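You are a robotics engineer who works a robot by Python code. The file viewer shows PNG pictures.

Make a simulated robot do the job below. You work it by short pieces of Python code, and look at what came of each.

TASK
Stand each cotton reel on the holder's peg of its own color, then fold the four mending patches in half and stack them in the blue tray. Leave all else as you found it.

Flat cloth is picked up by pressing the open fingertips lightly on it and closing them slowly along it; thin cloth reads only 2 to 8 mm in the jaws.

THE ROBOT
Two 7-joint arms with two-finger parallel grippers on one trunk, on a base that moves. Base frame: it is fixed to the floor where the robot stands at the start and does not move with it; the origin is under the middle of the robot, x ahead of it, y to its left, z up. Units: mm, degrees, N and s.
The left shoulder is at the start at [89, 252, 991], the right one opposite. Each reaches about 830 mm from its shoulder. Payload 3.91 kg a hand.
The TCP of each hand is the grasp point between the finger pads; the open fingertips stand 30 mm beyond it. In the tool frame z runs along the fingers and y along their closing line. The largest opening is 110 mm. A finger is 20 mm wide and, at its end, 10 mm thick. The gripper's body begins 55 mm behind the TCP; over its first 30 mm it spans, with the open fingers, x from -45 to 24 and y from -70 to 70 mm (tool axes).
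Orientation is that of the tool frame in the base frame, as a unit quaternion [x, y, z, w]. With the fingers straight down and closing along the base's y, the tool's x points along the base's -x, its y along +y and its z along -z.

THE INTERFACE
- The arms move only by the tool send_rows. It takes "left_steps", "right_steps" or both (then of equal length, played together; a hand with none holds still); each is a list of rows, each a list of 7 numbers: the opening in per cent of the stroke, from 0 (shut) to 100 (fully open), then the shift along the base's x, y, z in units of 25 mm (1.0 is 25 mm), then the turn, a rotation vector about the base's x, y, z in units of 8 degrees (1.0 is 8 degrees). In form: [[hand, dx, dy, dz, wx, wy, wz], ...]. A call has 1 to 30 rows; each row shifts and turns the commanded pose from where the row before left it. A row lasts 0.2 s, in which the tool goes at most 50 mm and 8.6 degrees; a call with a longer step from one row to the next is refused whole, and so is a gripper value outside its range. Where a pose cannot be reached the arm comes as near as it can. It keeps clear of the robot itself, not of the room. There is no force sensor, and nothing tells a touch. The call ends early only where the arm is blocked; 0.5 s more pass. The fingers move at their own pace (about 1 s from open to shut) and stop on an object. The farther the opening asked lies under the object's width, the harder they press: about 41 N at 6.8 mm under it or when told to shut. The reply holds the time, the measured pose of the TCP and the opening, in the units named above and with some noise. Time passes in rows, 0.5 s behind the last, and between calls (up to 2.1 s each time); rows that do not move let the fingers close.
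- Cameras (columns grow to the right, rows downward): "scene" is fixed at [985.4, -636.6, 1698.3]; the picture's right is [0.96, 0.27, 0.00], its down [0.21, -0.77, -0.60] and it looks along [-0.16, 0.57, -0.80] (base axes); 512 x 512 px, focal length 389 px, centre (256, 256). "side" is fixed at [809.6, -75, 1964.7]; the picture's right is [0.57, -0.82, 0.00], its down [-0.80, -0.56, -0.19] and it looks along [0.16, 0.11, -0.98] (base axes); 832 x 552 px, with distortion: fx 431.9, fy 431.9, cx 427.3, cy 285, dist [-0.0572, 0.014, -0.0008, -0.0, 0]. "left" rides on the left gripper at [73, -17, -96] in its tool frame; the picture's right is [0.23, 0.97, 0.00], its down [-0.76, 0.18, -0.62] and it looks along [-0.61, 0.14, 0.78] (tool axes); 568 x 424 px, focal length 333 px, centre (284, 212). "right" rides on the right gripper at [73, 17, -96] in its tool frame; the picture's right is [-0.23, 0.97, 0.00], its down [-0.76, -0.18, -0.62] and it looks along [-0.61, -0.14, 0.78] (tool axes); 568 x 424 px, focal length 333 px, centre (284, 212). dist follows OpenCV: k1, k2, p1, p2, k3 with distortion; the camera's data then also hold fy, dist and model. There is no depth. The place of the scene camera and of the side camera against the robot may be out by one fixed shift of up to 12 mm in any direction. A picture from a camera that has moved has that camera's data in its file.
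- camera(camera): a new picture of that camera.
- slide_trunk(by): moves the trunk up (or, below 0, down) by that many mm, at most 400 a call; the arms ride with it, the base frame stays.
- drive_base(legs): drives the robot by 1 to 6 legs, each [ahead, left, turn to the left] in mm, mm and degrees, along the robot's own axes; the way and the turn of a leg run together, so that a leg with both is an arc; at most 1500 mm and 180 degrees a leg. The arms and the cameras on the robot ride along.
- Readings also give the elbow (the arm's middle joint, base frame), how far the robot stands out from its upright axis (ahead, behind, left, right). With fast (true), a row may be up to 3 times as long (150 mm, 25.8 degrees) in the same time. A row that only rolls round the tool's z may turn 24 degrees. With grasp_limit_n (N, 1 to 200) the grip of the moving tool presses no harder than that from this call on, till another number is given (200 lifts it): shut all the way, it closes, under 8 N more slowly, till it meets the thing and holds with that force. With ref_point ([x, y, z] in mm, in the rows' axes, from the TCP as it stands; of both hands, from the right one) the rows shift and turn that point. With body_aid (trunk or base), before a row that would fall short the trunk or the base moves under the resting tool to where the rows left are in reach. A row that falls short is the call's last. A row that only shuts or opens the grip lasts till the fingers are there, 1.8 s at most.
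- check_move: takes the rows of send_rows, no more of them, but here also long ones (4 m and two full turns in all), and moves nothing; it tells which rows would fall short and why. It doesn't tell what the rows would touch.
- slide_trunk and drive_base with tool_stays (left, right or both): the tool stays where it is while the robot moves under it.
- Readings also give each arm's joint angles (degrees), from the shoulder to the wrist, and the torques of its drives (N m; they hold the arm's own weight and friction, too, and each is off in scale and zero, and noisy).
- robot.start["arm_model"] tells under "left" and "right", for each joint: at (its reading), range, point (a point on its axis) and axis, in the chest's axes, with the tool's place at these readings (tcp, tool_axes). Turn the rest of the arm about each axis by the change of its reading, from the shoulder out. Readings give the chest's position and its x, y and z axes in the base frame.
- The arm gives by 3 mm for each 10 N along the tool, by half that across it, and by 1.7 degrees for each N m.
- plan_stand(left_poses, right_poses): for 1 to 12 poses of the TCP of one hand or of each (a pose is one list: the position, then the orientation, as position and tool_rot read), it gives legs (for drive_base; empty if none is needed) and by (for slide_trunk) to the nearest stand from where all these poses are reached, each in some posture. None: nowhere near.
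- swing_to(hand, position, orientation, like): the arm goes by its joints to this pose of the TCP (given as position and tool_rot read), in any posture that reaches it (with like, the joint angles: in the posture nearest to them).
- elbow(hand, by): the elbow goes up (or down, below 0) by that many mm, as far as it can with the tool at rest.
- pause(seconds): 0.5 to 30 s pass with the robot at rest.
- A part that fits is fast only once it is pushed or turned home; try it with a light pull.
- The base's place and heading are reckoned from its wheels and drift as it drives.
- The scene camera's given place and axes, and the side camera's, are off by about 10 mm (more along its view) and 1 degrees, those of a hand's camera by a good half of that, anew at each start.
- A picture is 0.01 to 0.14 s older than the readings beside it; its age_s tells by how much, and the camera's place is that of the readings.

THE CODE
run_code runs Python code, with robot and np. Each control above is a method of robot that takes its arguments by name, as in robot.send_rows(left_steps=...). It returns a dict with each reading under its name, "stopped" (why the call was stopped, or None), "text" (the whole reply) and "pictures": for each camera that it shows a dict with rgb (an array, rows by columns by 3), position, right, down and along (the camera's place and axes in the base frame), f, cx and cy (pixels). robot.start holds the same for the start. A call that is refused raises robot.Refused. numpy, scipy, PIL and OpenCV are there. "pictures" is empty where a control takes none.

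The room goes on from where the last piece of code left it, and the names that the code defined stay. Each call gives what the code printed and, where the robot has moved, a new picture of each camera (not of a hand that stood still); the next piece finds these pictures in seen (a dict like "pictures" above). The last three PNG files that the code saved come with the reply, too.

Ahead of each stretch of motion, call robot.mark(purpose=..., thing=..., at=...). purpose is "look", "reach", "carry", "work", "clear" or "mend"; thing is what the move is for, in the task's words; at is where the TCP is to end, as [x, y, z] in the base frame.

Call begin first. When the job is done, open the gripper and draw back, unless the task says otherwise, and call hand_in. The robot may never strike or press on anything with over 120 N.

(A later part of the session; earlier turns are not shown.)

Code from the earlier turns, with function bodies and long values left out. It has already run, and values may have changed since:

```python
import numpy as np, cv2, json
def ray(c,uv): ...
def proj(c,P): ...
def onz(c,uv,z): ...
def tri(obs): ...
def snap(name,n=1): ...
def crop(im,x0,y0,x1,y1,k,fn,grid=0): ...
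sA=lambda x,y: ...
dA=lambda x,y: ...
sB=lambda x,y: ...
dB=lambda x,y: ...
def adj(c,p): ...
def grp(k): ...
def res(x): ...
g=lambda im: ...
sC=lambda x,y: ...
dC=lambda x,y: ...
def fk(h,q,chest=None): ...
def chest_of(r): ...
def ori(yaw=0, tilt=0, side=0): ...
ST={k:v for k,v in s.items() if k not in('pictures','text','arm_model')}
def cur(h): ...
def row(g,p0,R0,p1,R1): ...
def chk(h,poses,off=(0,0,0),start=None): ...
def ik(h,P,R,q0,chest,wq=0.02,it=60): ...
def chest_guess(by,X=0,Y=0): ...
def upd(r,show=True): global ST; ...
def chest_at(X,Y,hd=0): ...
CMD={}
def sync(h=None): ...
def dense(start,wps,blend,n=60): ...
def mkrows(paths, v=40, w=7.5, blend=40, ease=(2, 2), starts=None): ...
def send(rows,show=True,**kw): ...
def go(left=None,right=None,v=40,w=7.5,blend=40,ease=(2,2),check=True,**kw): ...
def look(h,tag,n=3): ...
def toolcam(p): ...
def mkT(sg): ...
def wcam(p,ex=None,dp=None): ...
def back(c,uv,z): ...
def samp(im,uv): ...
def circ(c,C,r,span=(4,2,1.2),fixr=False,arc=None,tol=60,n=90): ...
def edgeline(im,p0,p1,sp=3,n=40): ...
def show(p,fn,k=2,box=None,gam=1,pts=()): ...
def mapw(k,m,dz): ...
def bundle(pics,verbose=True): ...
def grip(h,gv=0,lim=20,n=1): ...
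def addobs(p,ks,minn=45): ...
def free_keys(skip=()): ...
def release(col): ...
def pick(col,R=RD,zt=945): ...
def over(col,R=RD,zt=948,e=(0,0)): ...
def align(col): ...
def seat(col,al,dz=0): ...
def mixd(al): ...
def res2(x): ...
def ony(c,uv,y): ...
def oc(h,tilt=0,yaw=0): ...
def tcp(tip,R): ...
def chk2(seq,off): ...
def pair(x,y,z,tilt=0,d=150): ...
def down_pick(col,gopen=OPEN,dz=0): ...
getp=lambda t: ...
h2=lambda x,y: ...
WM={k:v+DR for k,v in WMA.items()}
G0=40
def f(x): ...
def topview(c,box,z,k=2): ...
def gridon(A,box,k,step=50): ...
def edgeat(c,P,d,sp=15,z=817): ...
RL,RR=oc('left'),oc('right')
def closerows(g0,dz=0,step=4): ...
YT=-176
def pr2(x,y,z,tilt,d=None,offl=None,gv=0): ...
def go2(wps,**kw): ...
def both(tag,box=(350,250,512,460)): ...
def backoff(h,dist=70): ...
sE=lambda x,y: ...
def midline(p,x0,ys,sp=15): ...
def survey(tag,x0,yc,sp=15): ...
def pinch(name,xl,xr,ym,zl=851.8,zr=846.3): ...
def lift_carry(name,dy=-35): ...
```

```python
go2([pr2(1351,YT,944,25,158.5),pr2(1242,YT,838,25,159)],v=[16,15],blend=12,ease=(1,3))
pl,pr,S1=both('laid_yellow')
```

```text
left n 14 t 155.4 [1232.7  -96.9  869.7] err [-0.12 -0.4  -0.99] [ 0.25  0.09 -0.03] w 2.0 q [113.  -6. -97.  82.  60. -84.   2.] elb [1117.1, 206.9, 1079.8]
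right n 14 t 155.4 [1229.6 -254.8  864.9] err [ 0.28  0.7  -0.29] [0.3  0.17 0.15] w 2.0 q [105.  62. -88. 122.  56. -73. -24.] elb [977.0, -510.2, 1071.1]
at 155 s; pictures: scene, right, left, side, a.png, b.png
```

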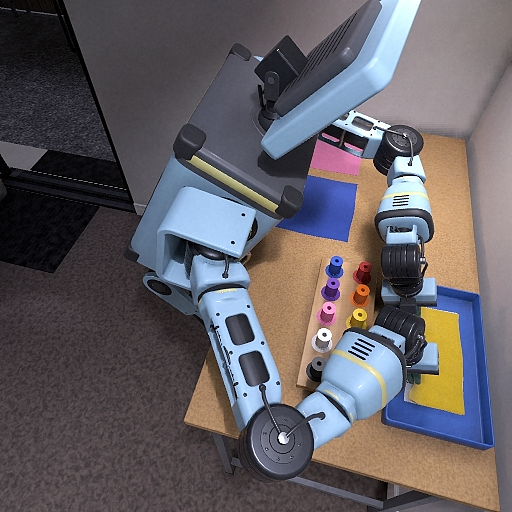

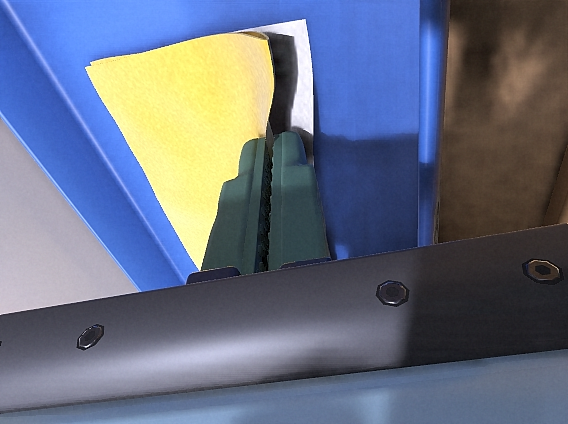

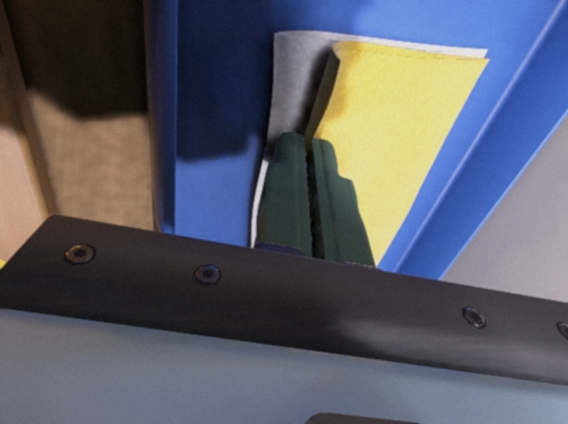

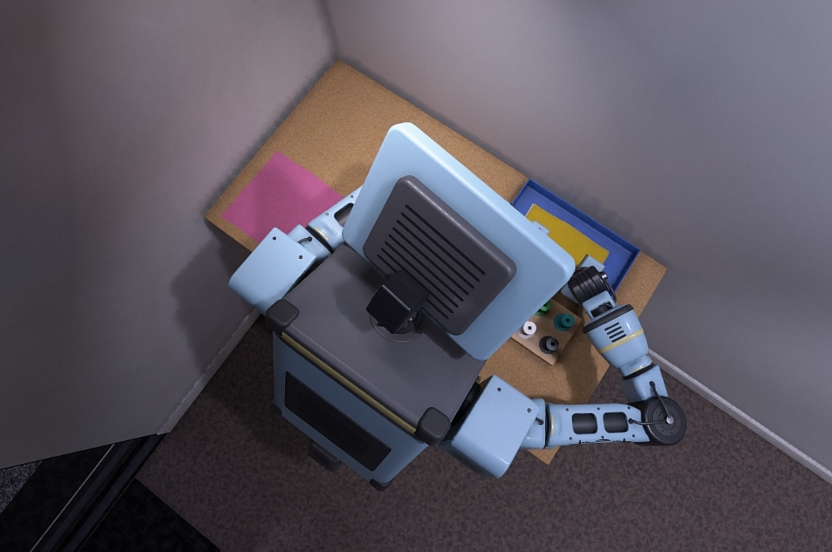

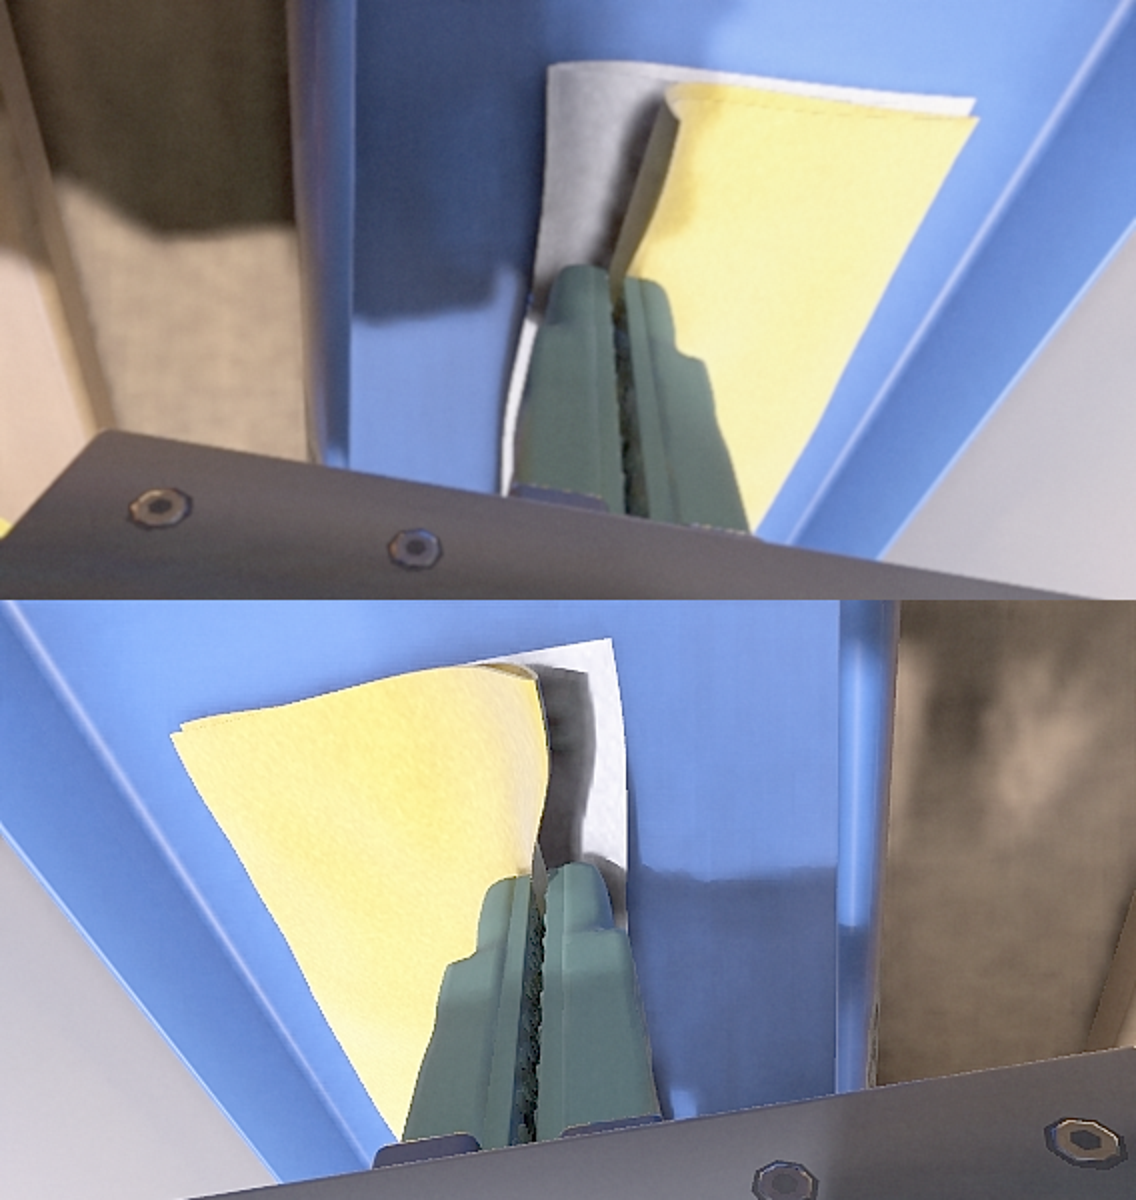

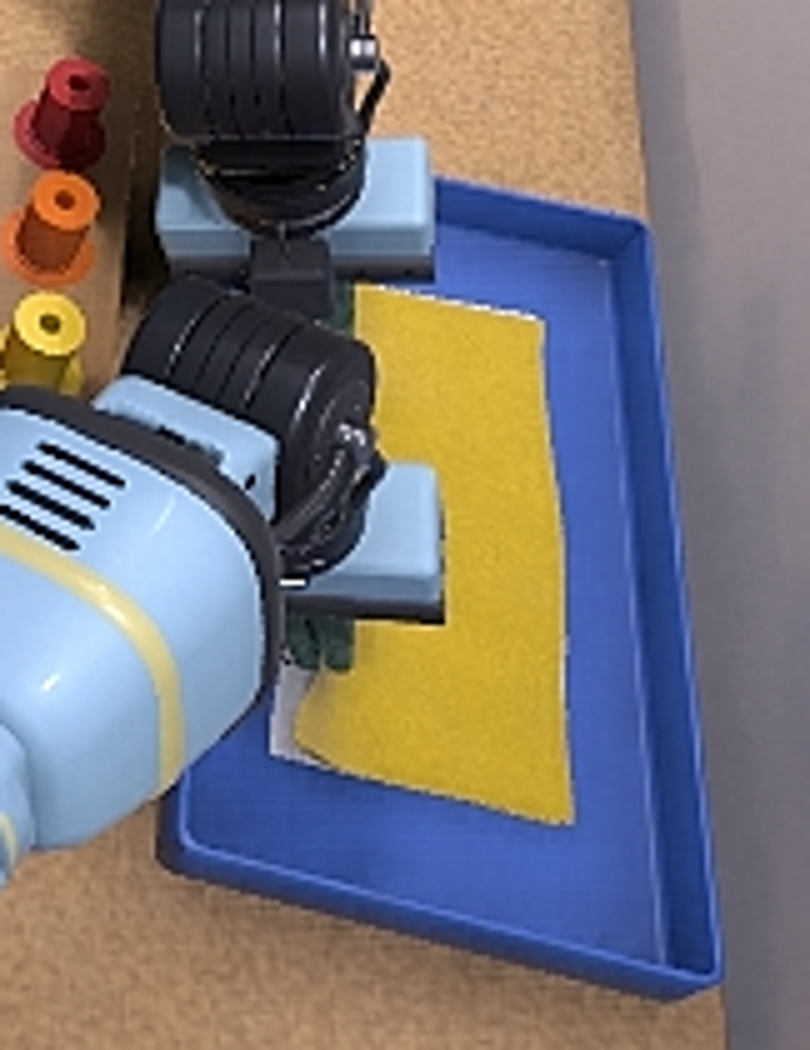

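```python
robot.mark(purpose='clear',thing='yellow mending patch',at=[1195,YT-79,940])
send({h:[[24,0,0,0,0,0,0]] for h in('left','right')})
pl,pr,S1=both('open_yellow')
cb=np.mean([WM['blu_'+k] for k in('nl','nr','fl','fr')],0);print(cb,ST['robot x, y, heading'])
B0=np.array([726,20.1,0])
for X,Y in[(540,20),(540,50),(560,60),(520,40)]:
    off=np.array([X,Y,0])-B0;sh=lambda pr_:[(np.array(p)+off,R) for p,R in pr_]
    seq=[sh(pair(1205,YT,920,25,160)),sh(pair(1190,0,930,12,160)),pair(cb[0],cb[1],880,0,160),pair(cb[0],cb[1],817,0,160),pair(cb[0],cb[1]-10,900,0,160),pair(cb[0]+10,cb[1]-35,980,0,160)]
    print(X,Y,chk2(seq,off))
    for h,k in(('left',0),('right',1)):
        q,e,pts=ik(h,seq[3][k][0],seq[3][k][1],[105,56,-85,103,81,-86,-44] if k==0 else [108,-14,-90,57,80,-87,-19],chest_at(X,Y));print('   ',h,q.round(),round(e,1),pts[3].round())
```

```text
left n 1 t 155.9 [1232.7  -96.9  869.6] err [-0.12 -0.4  -1.09] [0.22 0.09 0.13] w 26.9 q [113.  -6. -97.  82.  60. -84.   2.] elb [1117.1, 206.9, 1079.8]
right n 1 t 155.9 [1229.5 -254.7  864.9] err [ 0.18  0.8  -0.29] [-0.19 -0.    0.12] w 26.9 q [105.  61. -88. 122.  56. -74. -24.] elb [978.1, -509.1, 1071.0]
[930.17 236.65 816.33] [726.4, 20.2, 0.3]
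540 20 every row is in reach
    left [102.  68. -86. 128.  78. -85. -29.] 0.0 [ 756.  569. 1073.]
    right [107.  -9. -92.  86.  78. -89.   5.] 0.1 [ 925. -152. 1047.]
540 50 every row is in reach
    left [102.  63. -87. 129.  77. -86. -24.] 0.0 [ 780.  585. 1066.]
    right [107.  -3. -92.  92.  78. -89.   6.] 0.0 [ 931. -152. 1046.]
560 60 every row is in reach
    left [101.  63. -87. 133.  76. -86. -20.] 0.1 [ 799.  595. 1064.]
    right [106.  -2. -92.  97.  78. -90.  10.] 0.0 [ 952. -151. 1044.]
520 40 every row is in reach
    left [102.  63. -86. 125.  78. -86. -28.] 0.0 [ 762.  574. 1067.]
    right [107.  -5. -91.  86.  78. -89.   2.] 0.0 [ 910. -151. 1048.]
at 156 s; pictures: scene, right, left, side, a.png, b.png
```

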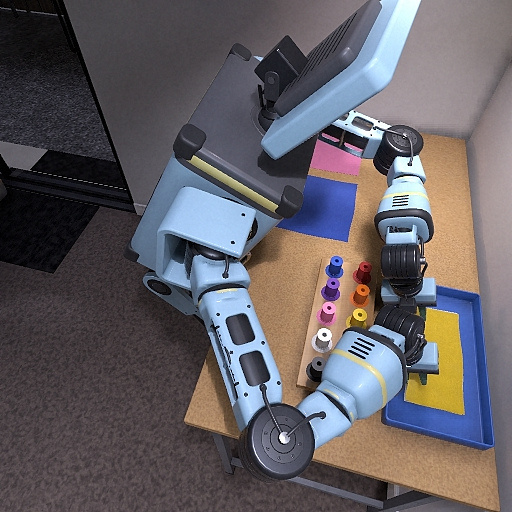

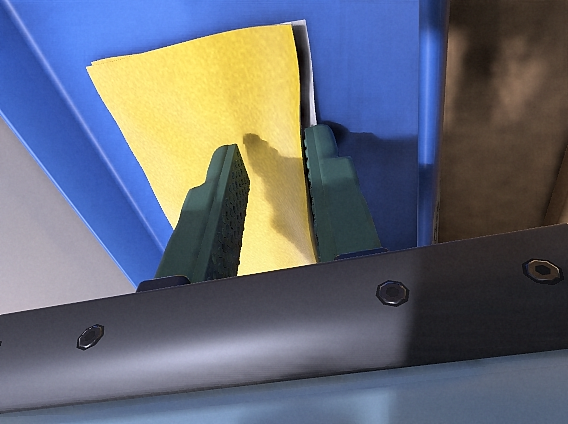

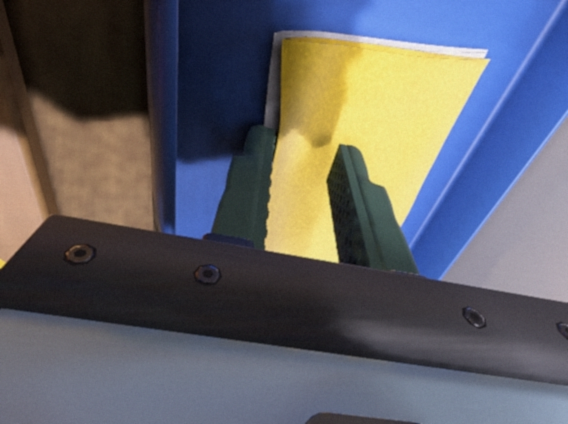

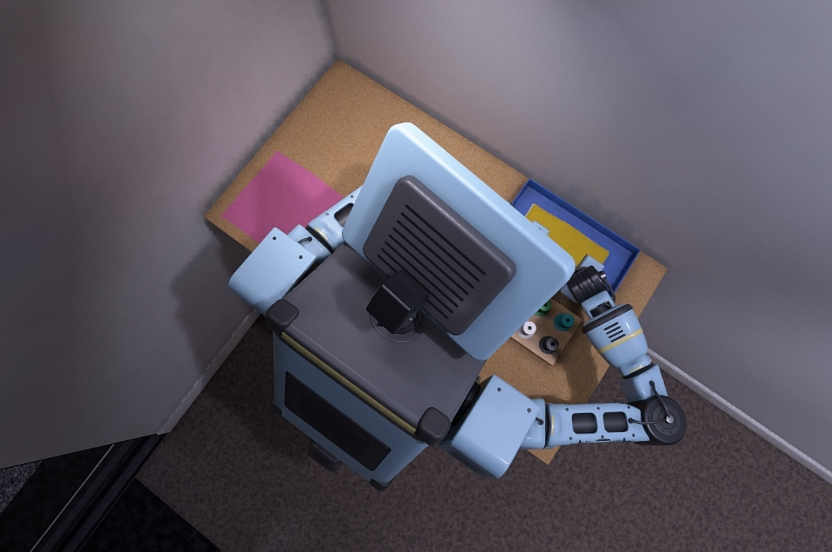

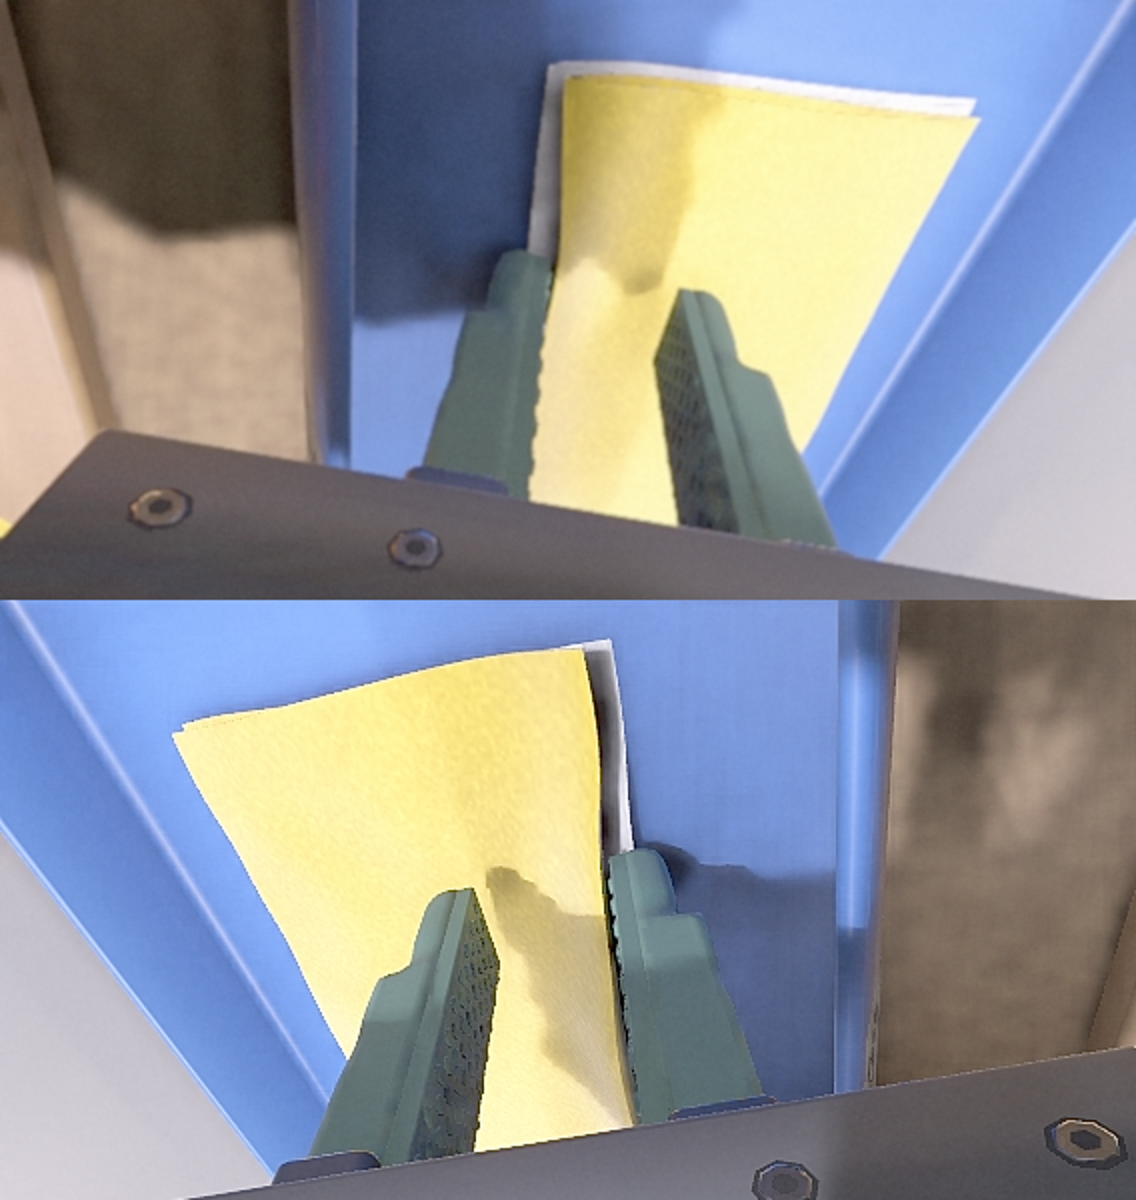

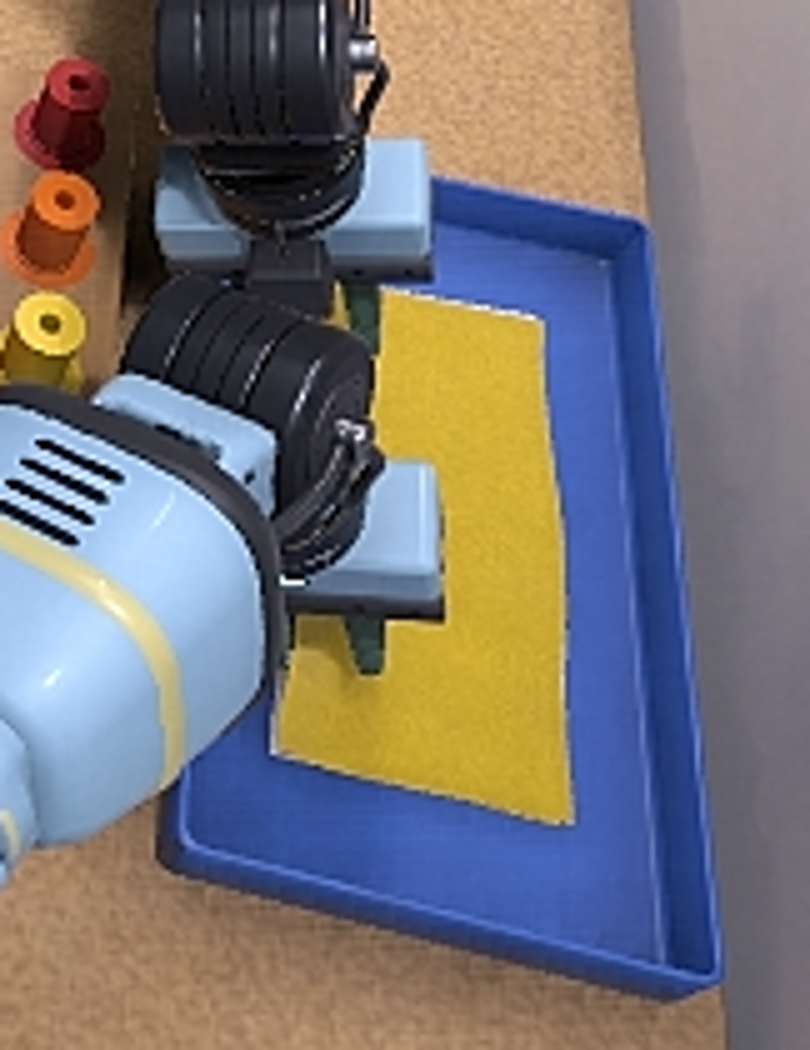

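```python
robot.mark(purpose='reach',thing='blue mending patch',at=[float(cb[0]),float(cb[1]-80),848])
l1,r1=backoff('left',90),backoff('right',90);RLt,RRt=CMD['left'][1],CMD['right'][1]
go2([((l1,RLt,24),(r1,RRt,24)),pr2(1150,150,922,5,160,gv=G0),pr2(cb[0]+200,cb[1]+1,873,0,160,gv=G0)],v=[25,45,35],blend=[30,50])
r=upd(robot.drive_base(legs=[[-200,0,0]]));sync();CMD['left']=(CMD['left'][0],CMD['left'][1])
ml,mr,ym=survey('hover_blue',cb[0],cb[1],18)
```

```text
left n 16 t 159.6 [1132.9  317.3  908. ] err [-0.77 -0.35 -0.5 ] [ 0.08 -0.08 -0.16] w 43.9 q [111.  66. -85. 126.  86. -90. -31.] elb [949.1, 565.0, 1097.8]
right n 16 t 159.6 [1128.7  158.6  901.9] err [-1.47  0.95 -1.1 ] [-0.16 -0.   -0.16] w 43.9 q [111.  -9. -86.  84.  82. -94.   3.] elb [1116.1, -148.8, 1074.3]
stopped None t 161.5 base [530.1, 11.9, 0.6] out [470.0, 300.0, 610.0, 320.0] chest [579.8, 16.8, 1125.3]
  left [937.1, 316.0, 908.3] [0.707, 0.707, 0.002, 0.001] w 43.9 q [111.3, 66.3, -84.9, 126.0, 86.5, -90.3, -31.0] elb [752.7, 563.0, 1098.1]
  right [933.8, 157.3, 903.4] [-0.706, 0.708, -0.001, 0.001] w 43.9 q [111.0, -8.9, -86.2, 84.3, 82.0, -94.2, 3.3] elb [921.1, -150.8, 1074.8]
left 351.64663953558886 810.8 1057.9 mid 934.4 w 247.2
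left 316.64663953558886 810.2 1058.6 mid 934.4 w 248.4
left 281.64663953558886 810.8 1060.3 mid 935.5 w 249.6
right 121.64663953558886 807.5 1055.8 mid 931.6 w 248.3
right 156.64663953558886 805.6 1055.9 mid 930.8 w 250.3
right 191.64663953558886 806.4 1058.4 mid 932.4 w 252.0
y edges 359.3577725892733 111.59966418161919 235.47871838544623
at 161 s; pictures: scene, right, left, side, a.png
```

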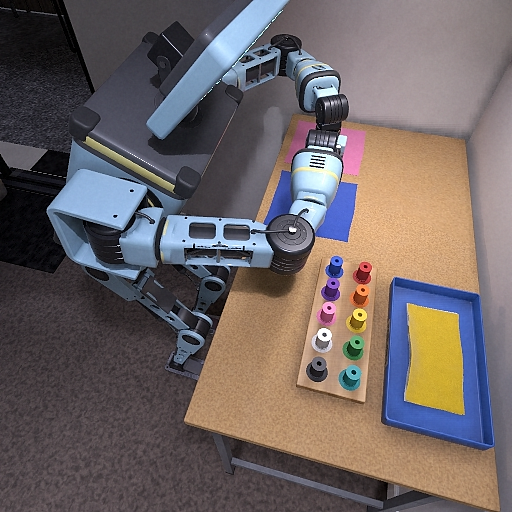

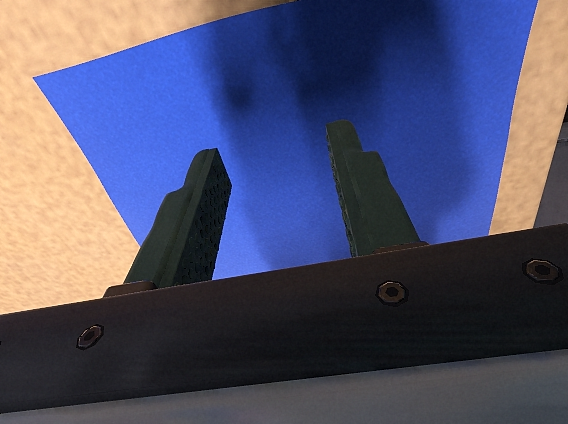

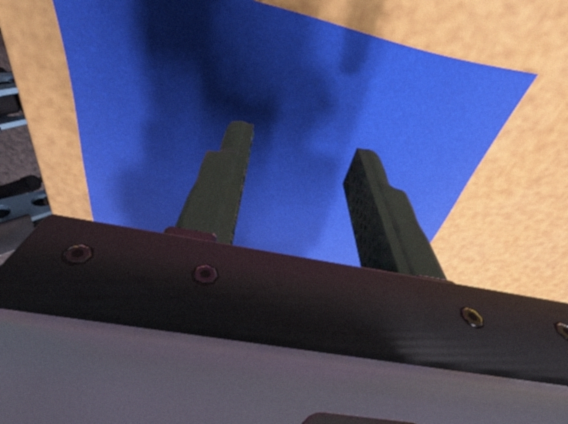

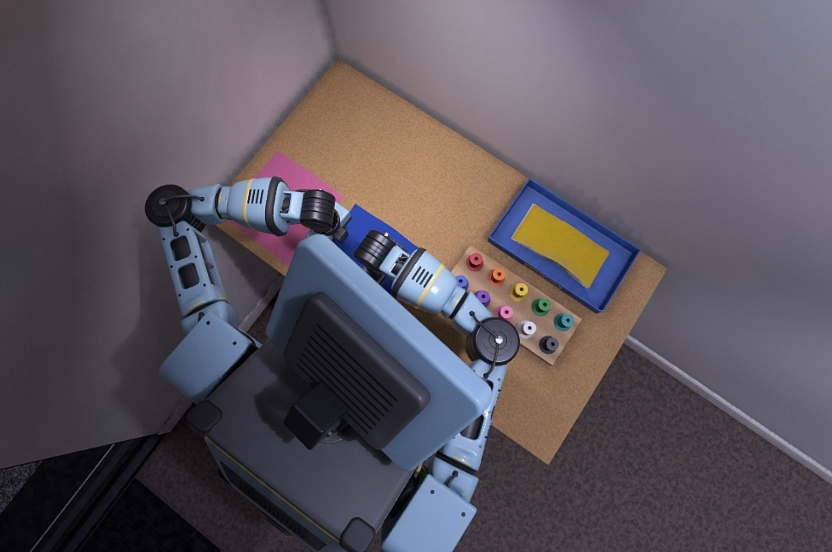

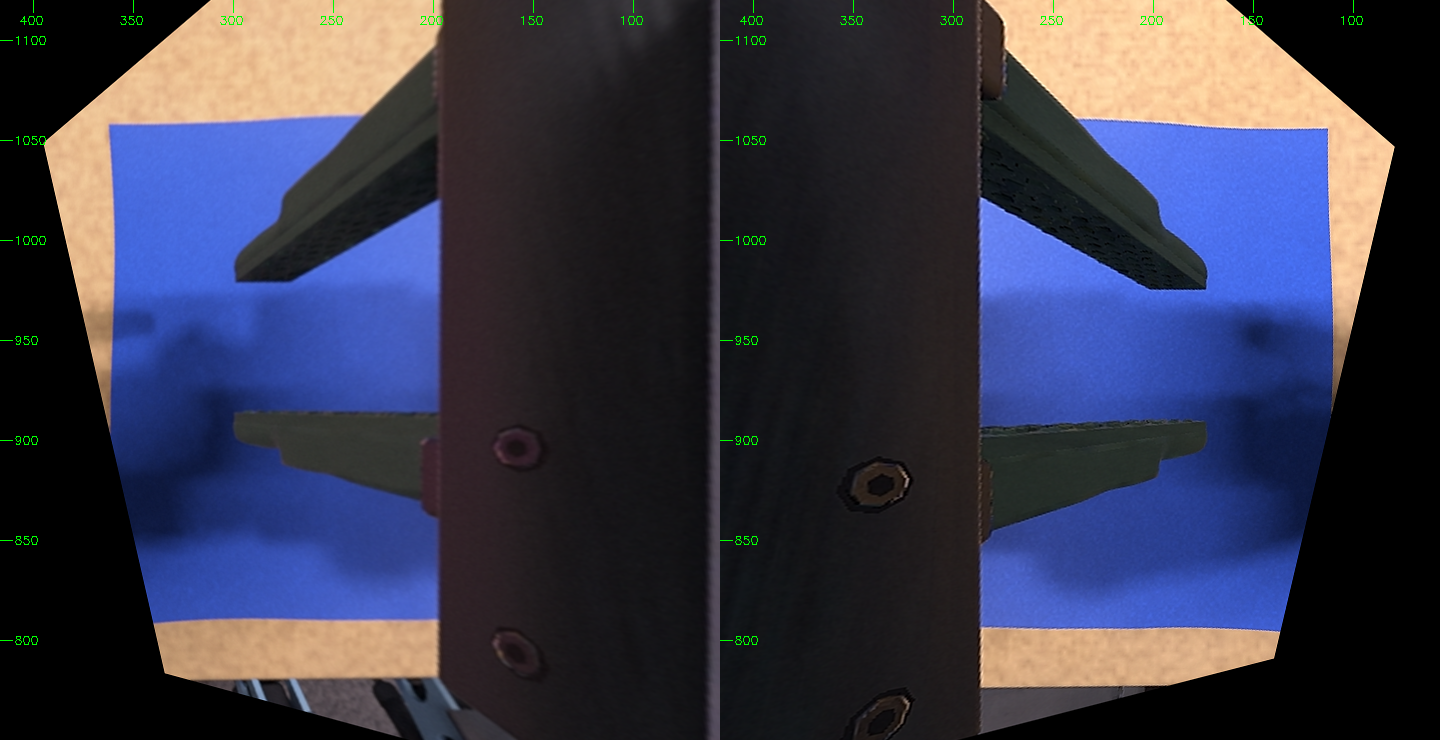

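```python
pinch('blue',934.6,931.5,235.5,851.3,847.2)
pl,pr,S1=both('pinch_blue',(230,120,400,300))
```

```text
left n 5 t 162.7 [934.7 315.3 853.2] err [ 0.1 -0.2  1.9] [ 0.08 -0.24  0.16] w 43.9 q [105.  66. -88. 125.  79. -85. -31.] elb [751.9, 562.2, 1077.1]
right n 5 t 162.7 [931.7 155.4 849.9] err [ 0.2 -0.1  2.7] [ 0.16 -0.   -0.16] w 43.9 q [106.  -8. -90.  83.  77. -90.   2.] elb [915.9, -153.1, 1044.9]
give {'left': np.float64(1.900000000000091), 'right': np.float64(2.699999999999932)}
left n 10 t 167.5 [934.4 314.9 853.2] err [-0.2 -0.6  1.9] [ 0.08 -0.24  0.16] w 2.0 q [104.  66. -88. 125.  79. -85. -31.] elb [751.9, 562.2, 1077.1]
right n 10 t 167.5 [930.9 155.5 849.6] err [-0.6  0.   2.4] [ 0.16 -0.16  0.08] w 2.0 q [106.  -8. -90.  84.  77. -90.   3.] elb [915.9, -152.9, 1044.1]
at 168 s; pictures: scene, right, left, side, a.png, b.png
```

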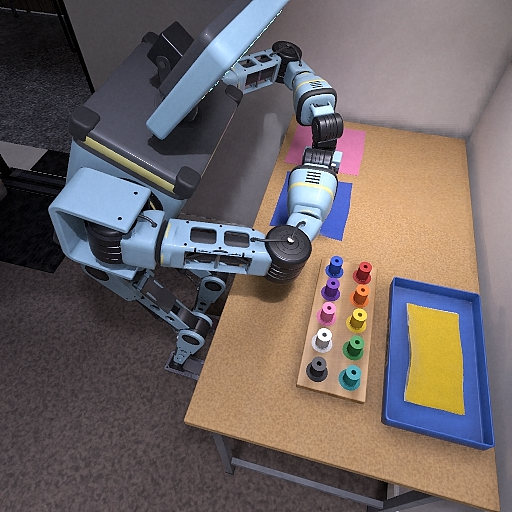

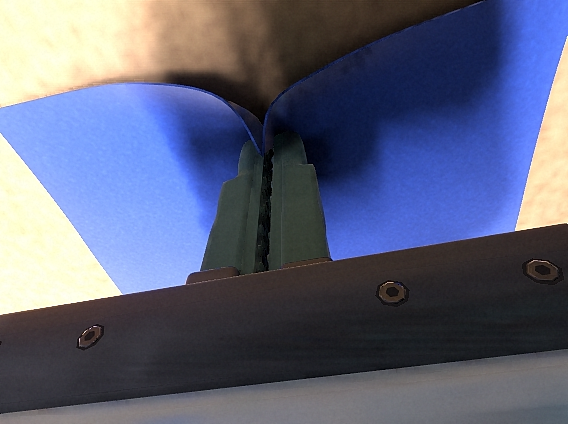

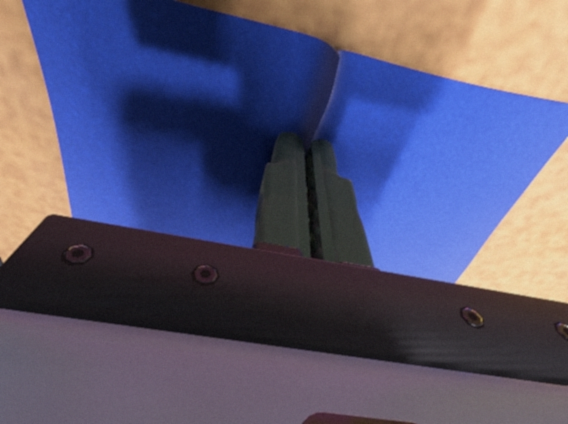

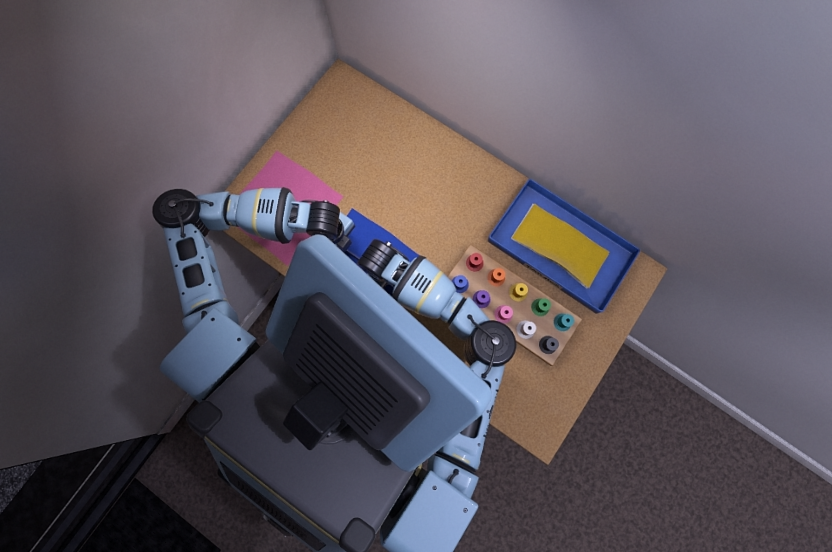

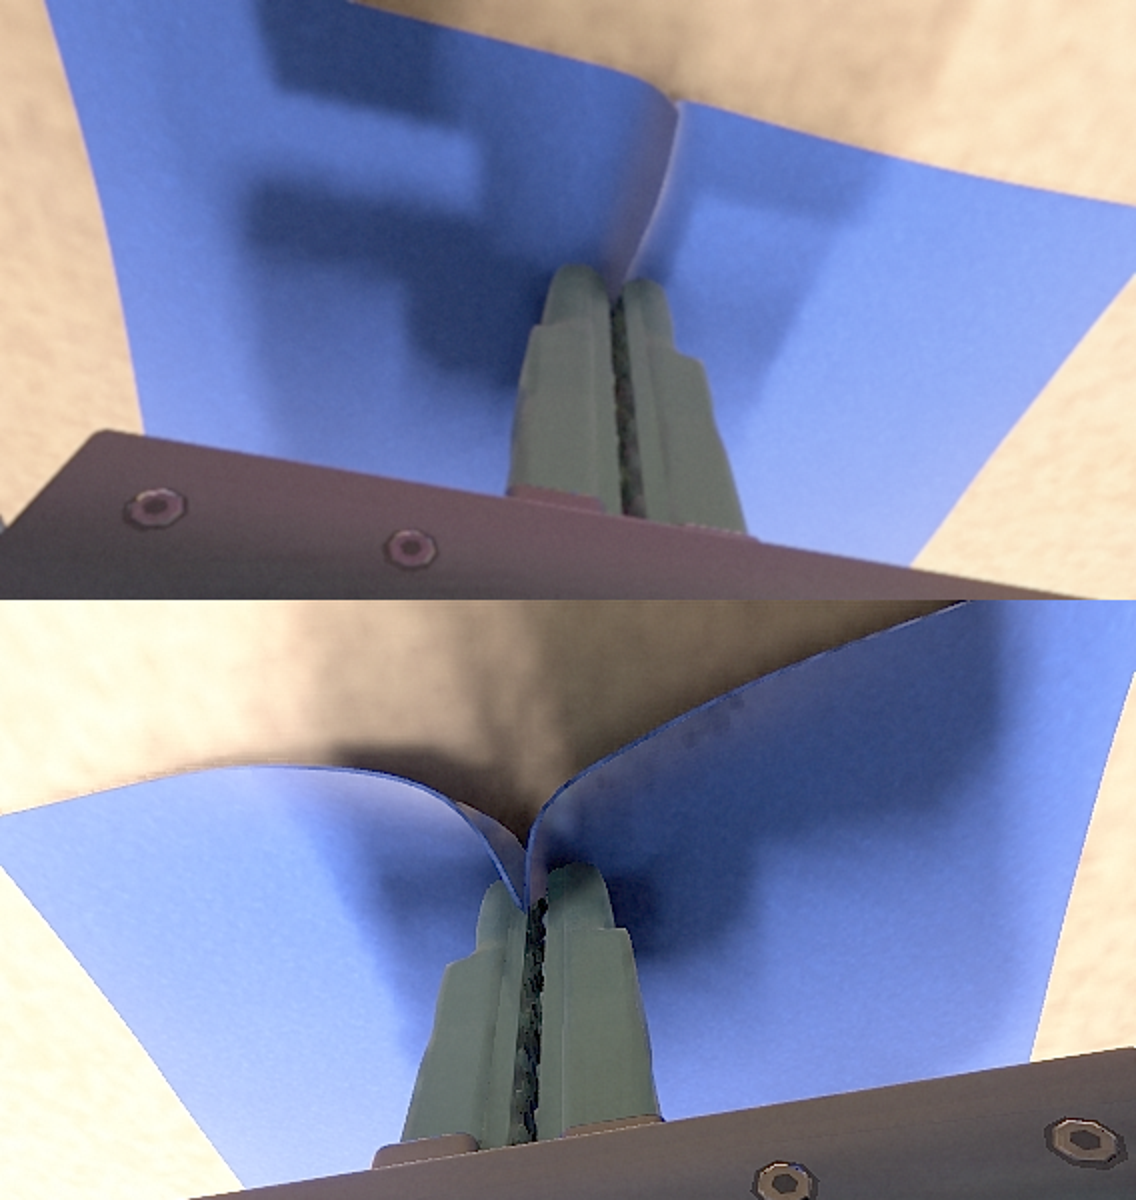

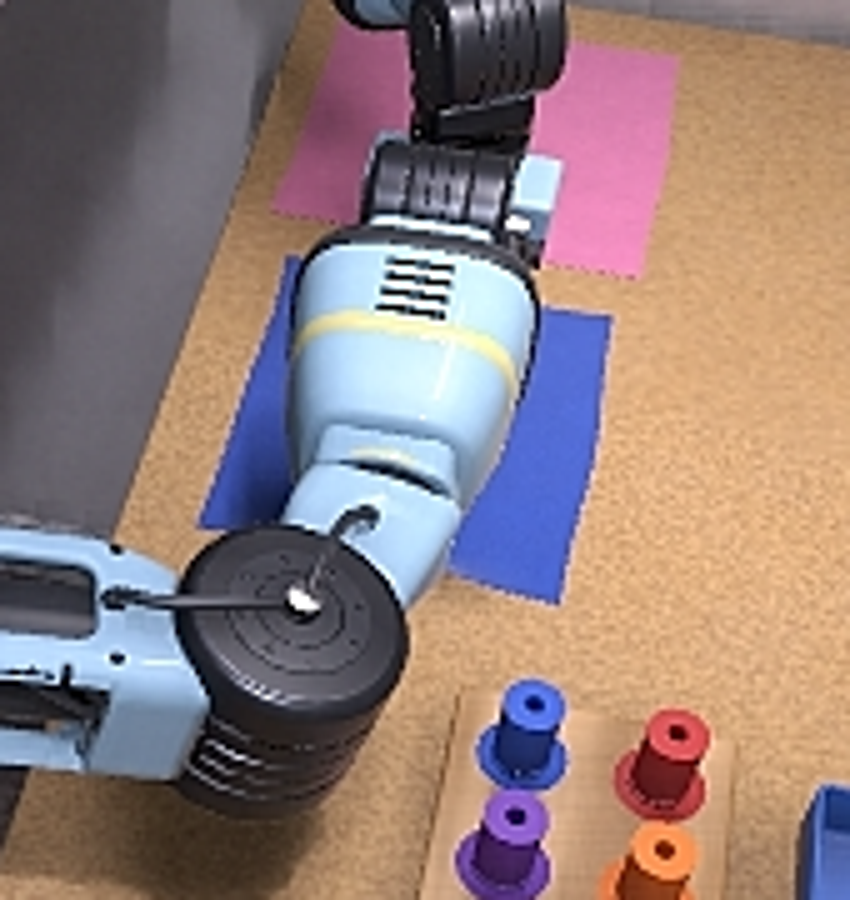

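```python
l0,r0=CMD['left'][0],CMD['right'][0]
robot.mark(purpose='carry',thing='blue mending patch',at=[1232,YT-79,866])
go(left=[(l0+[10,-25,160],RL,0)],right=[(r0+[10,-25,160],RR,0)],v=20,ease=(3,3))
pl,pr,S1=both('hang_blue',(230,120,400,300))
```

```text
left n 12 t 170.4 [ 944.2  289.8 1011.5] err [-0.4 -0.7  0.2] [ 0.   -0.16  0.08] w 2.0 q [ 121.   60.  -77.  123.  100. -102.  -26.] elb [784.0, 543.9, 1132.0]
right n 12 t 170.4 [ 941.4  129.9 1007.5] err [-0.1 -0.6  0.3] [-0.08  0.08  0.16] w 2.0 q [ 122.   -5.  -80.   87.   93. -100.    3.] elb [926.9, -173.2, 1143.1]
at 171 s; pictures: scene, right, left, side, a.png, b.png
```

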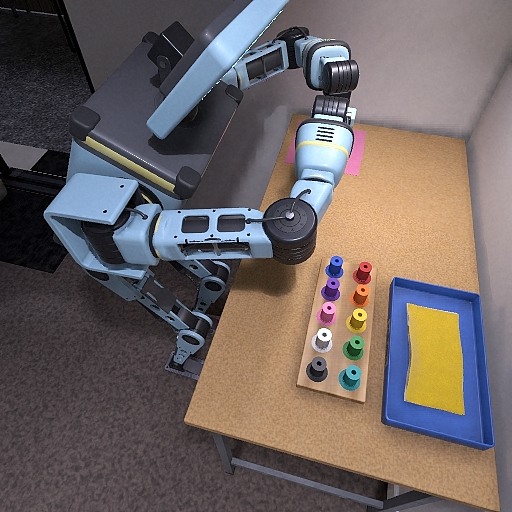

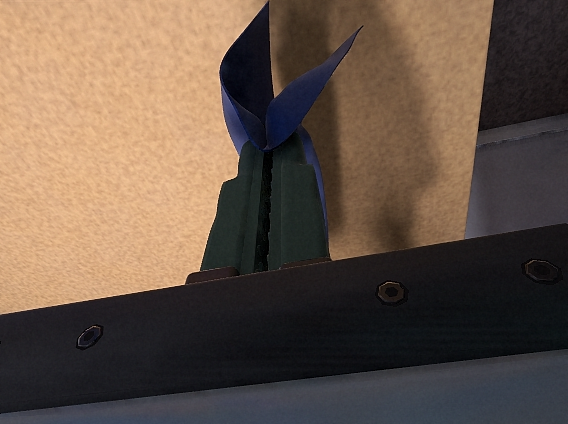

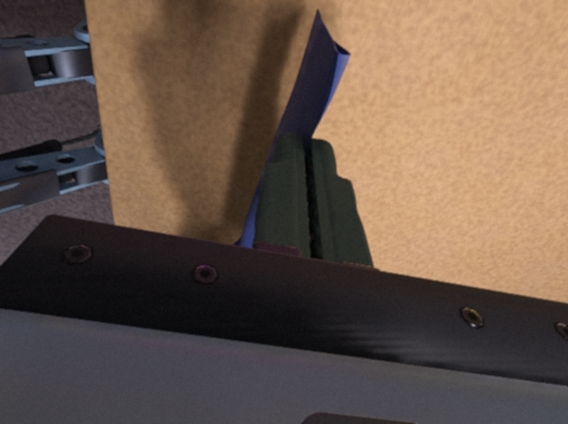

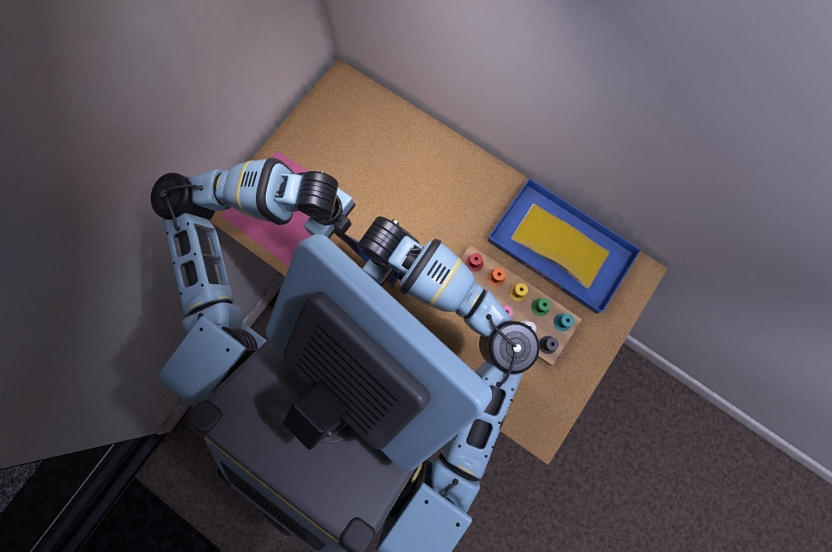

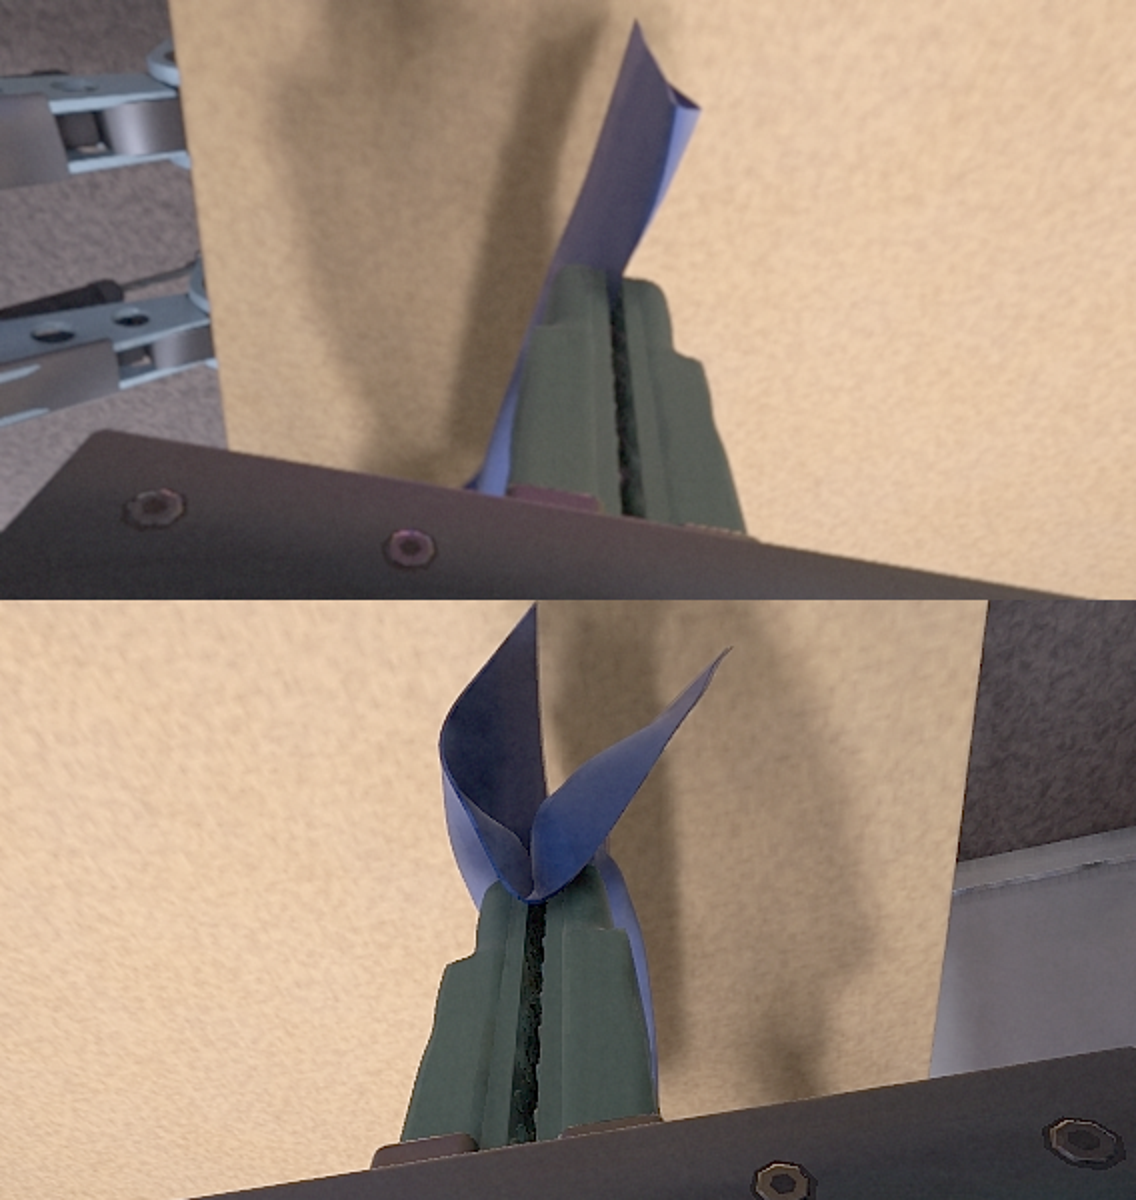

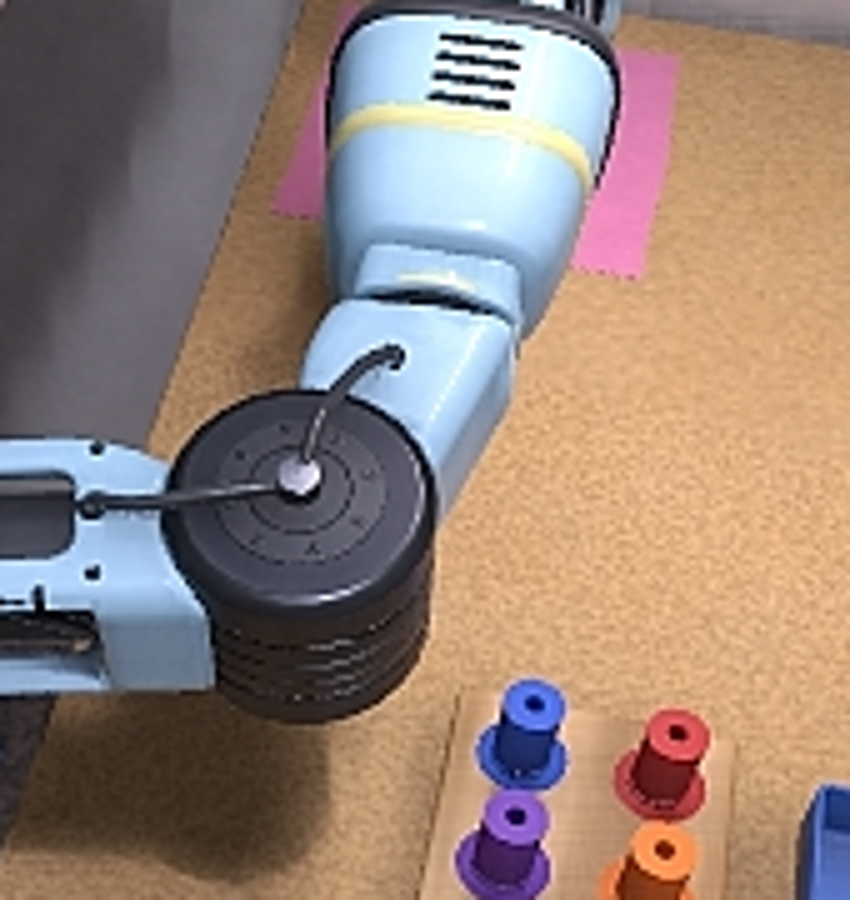

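```python
cR,cL=wcam(pr),wcam(pl);tip=pr['P']-[0,0,30]
for dz in(-105,-95,-85):
    print(dz,(back(cR,[(364,25),(269,1)],tip[2]+dz)-tip).round(0).tolist())
for uv in[(266,150),(220,73),(305,135),(328,230)]:
    o_,d=ray(cR,uv);print(uv,[((o_+d*(tip[2]+dz-o_[2])/d[2])-tip).round(0).tolist() for dz in(40,0,-40,-100)])
P_,e=tri([(cR,(364,25)),(cL,(237,243))]);print(P_-tip,e)
pr4=look('right','hang_blue',8);crop((255*(pr4['rgb']/255.)**.45).astype(np.uint8),190,0,390,200,5,'a.png')
D1=snap('side',4);crop(g(D1['rgb']),300,190,430,310,7,'b.png')
```

```text
-105 [[-59.0, -20.0, -105.0], [-6.0, -45.0, -105.0]]
-95 [[-57.0, -22.0, -95.0], [-6.0, -46.0, -95.0]]
-85 [[-55.0, -24.0, -85.0], [-7.0, -47.0, -85.0]]
(266, 150) [[-4.0, -24.0, 40.0], [3.0, -4.0, 0.0], [10.0, 16.0, -40.0], [20.0, 45.0, -100.0]]
(220, 73) [[2.0, -46.0, 40.0], [11.0, -37.0, 0.0], [21.0, -28.0, -40.0], [35.0, -15.0, -100.0]]
(305, 135) [[-15.0, -25.0, 40.0], [-14.0, -7.0, 0.0], [-13.0, 12.0, -40.0], [-11.0, 40.0, -100.0]]
(328, 230) [[-17.0, 10.0, 40.0], [-16.0, 45.0, 0.0], [-15.0, 81.0, -40.0], [-14.0, 134.0, -100.0]]
[ -37.72  -16.55 -109.63] 21.760452156819973
at 171 s; pictures: a.png, b.png
```

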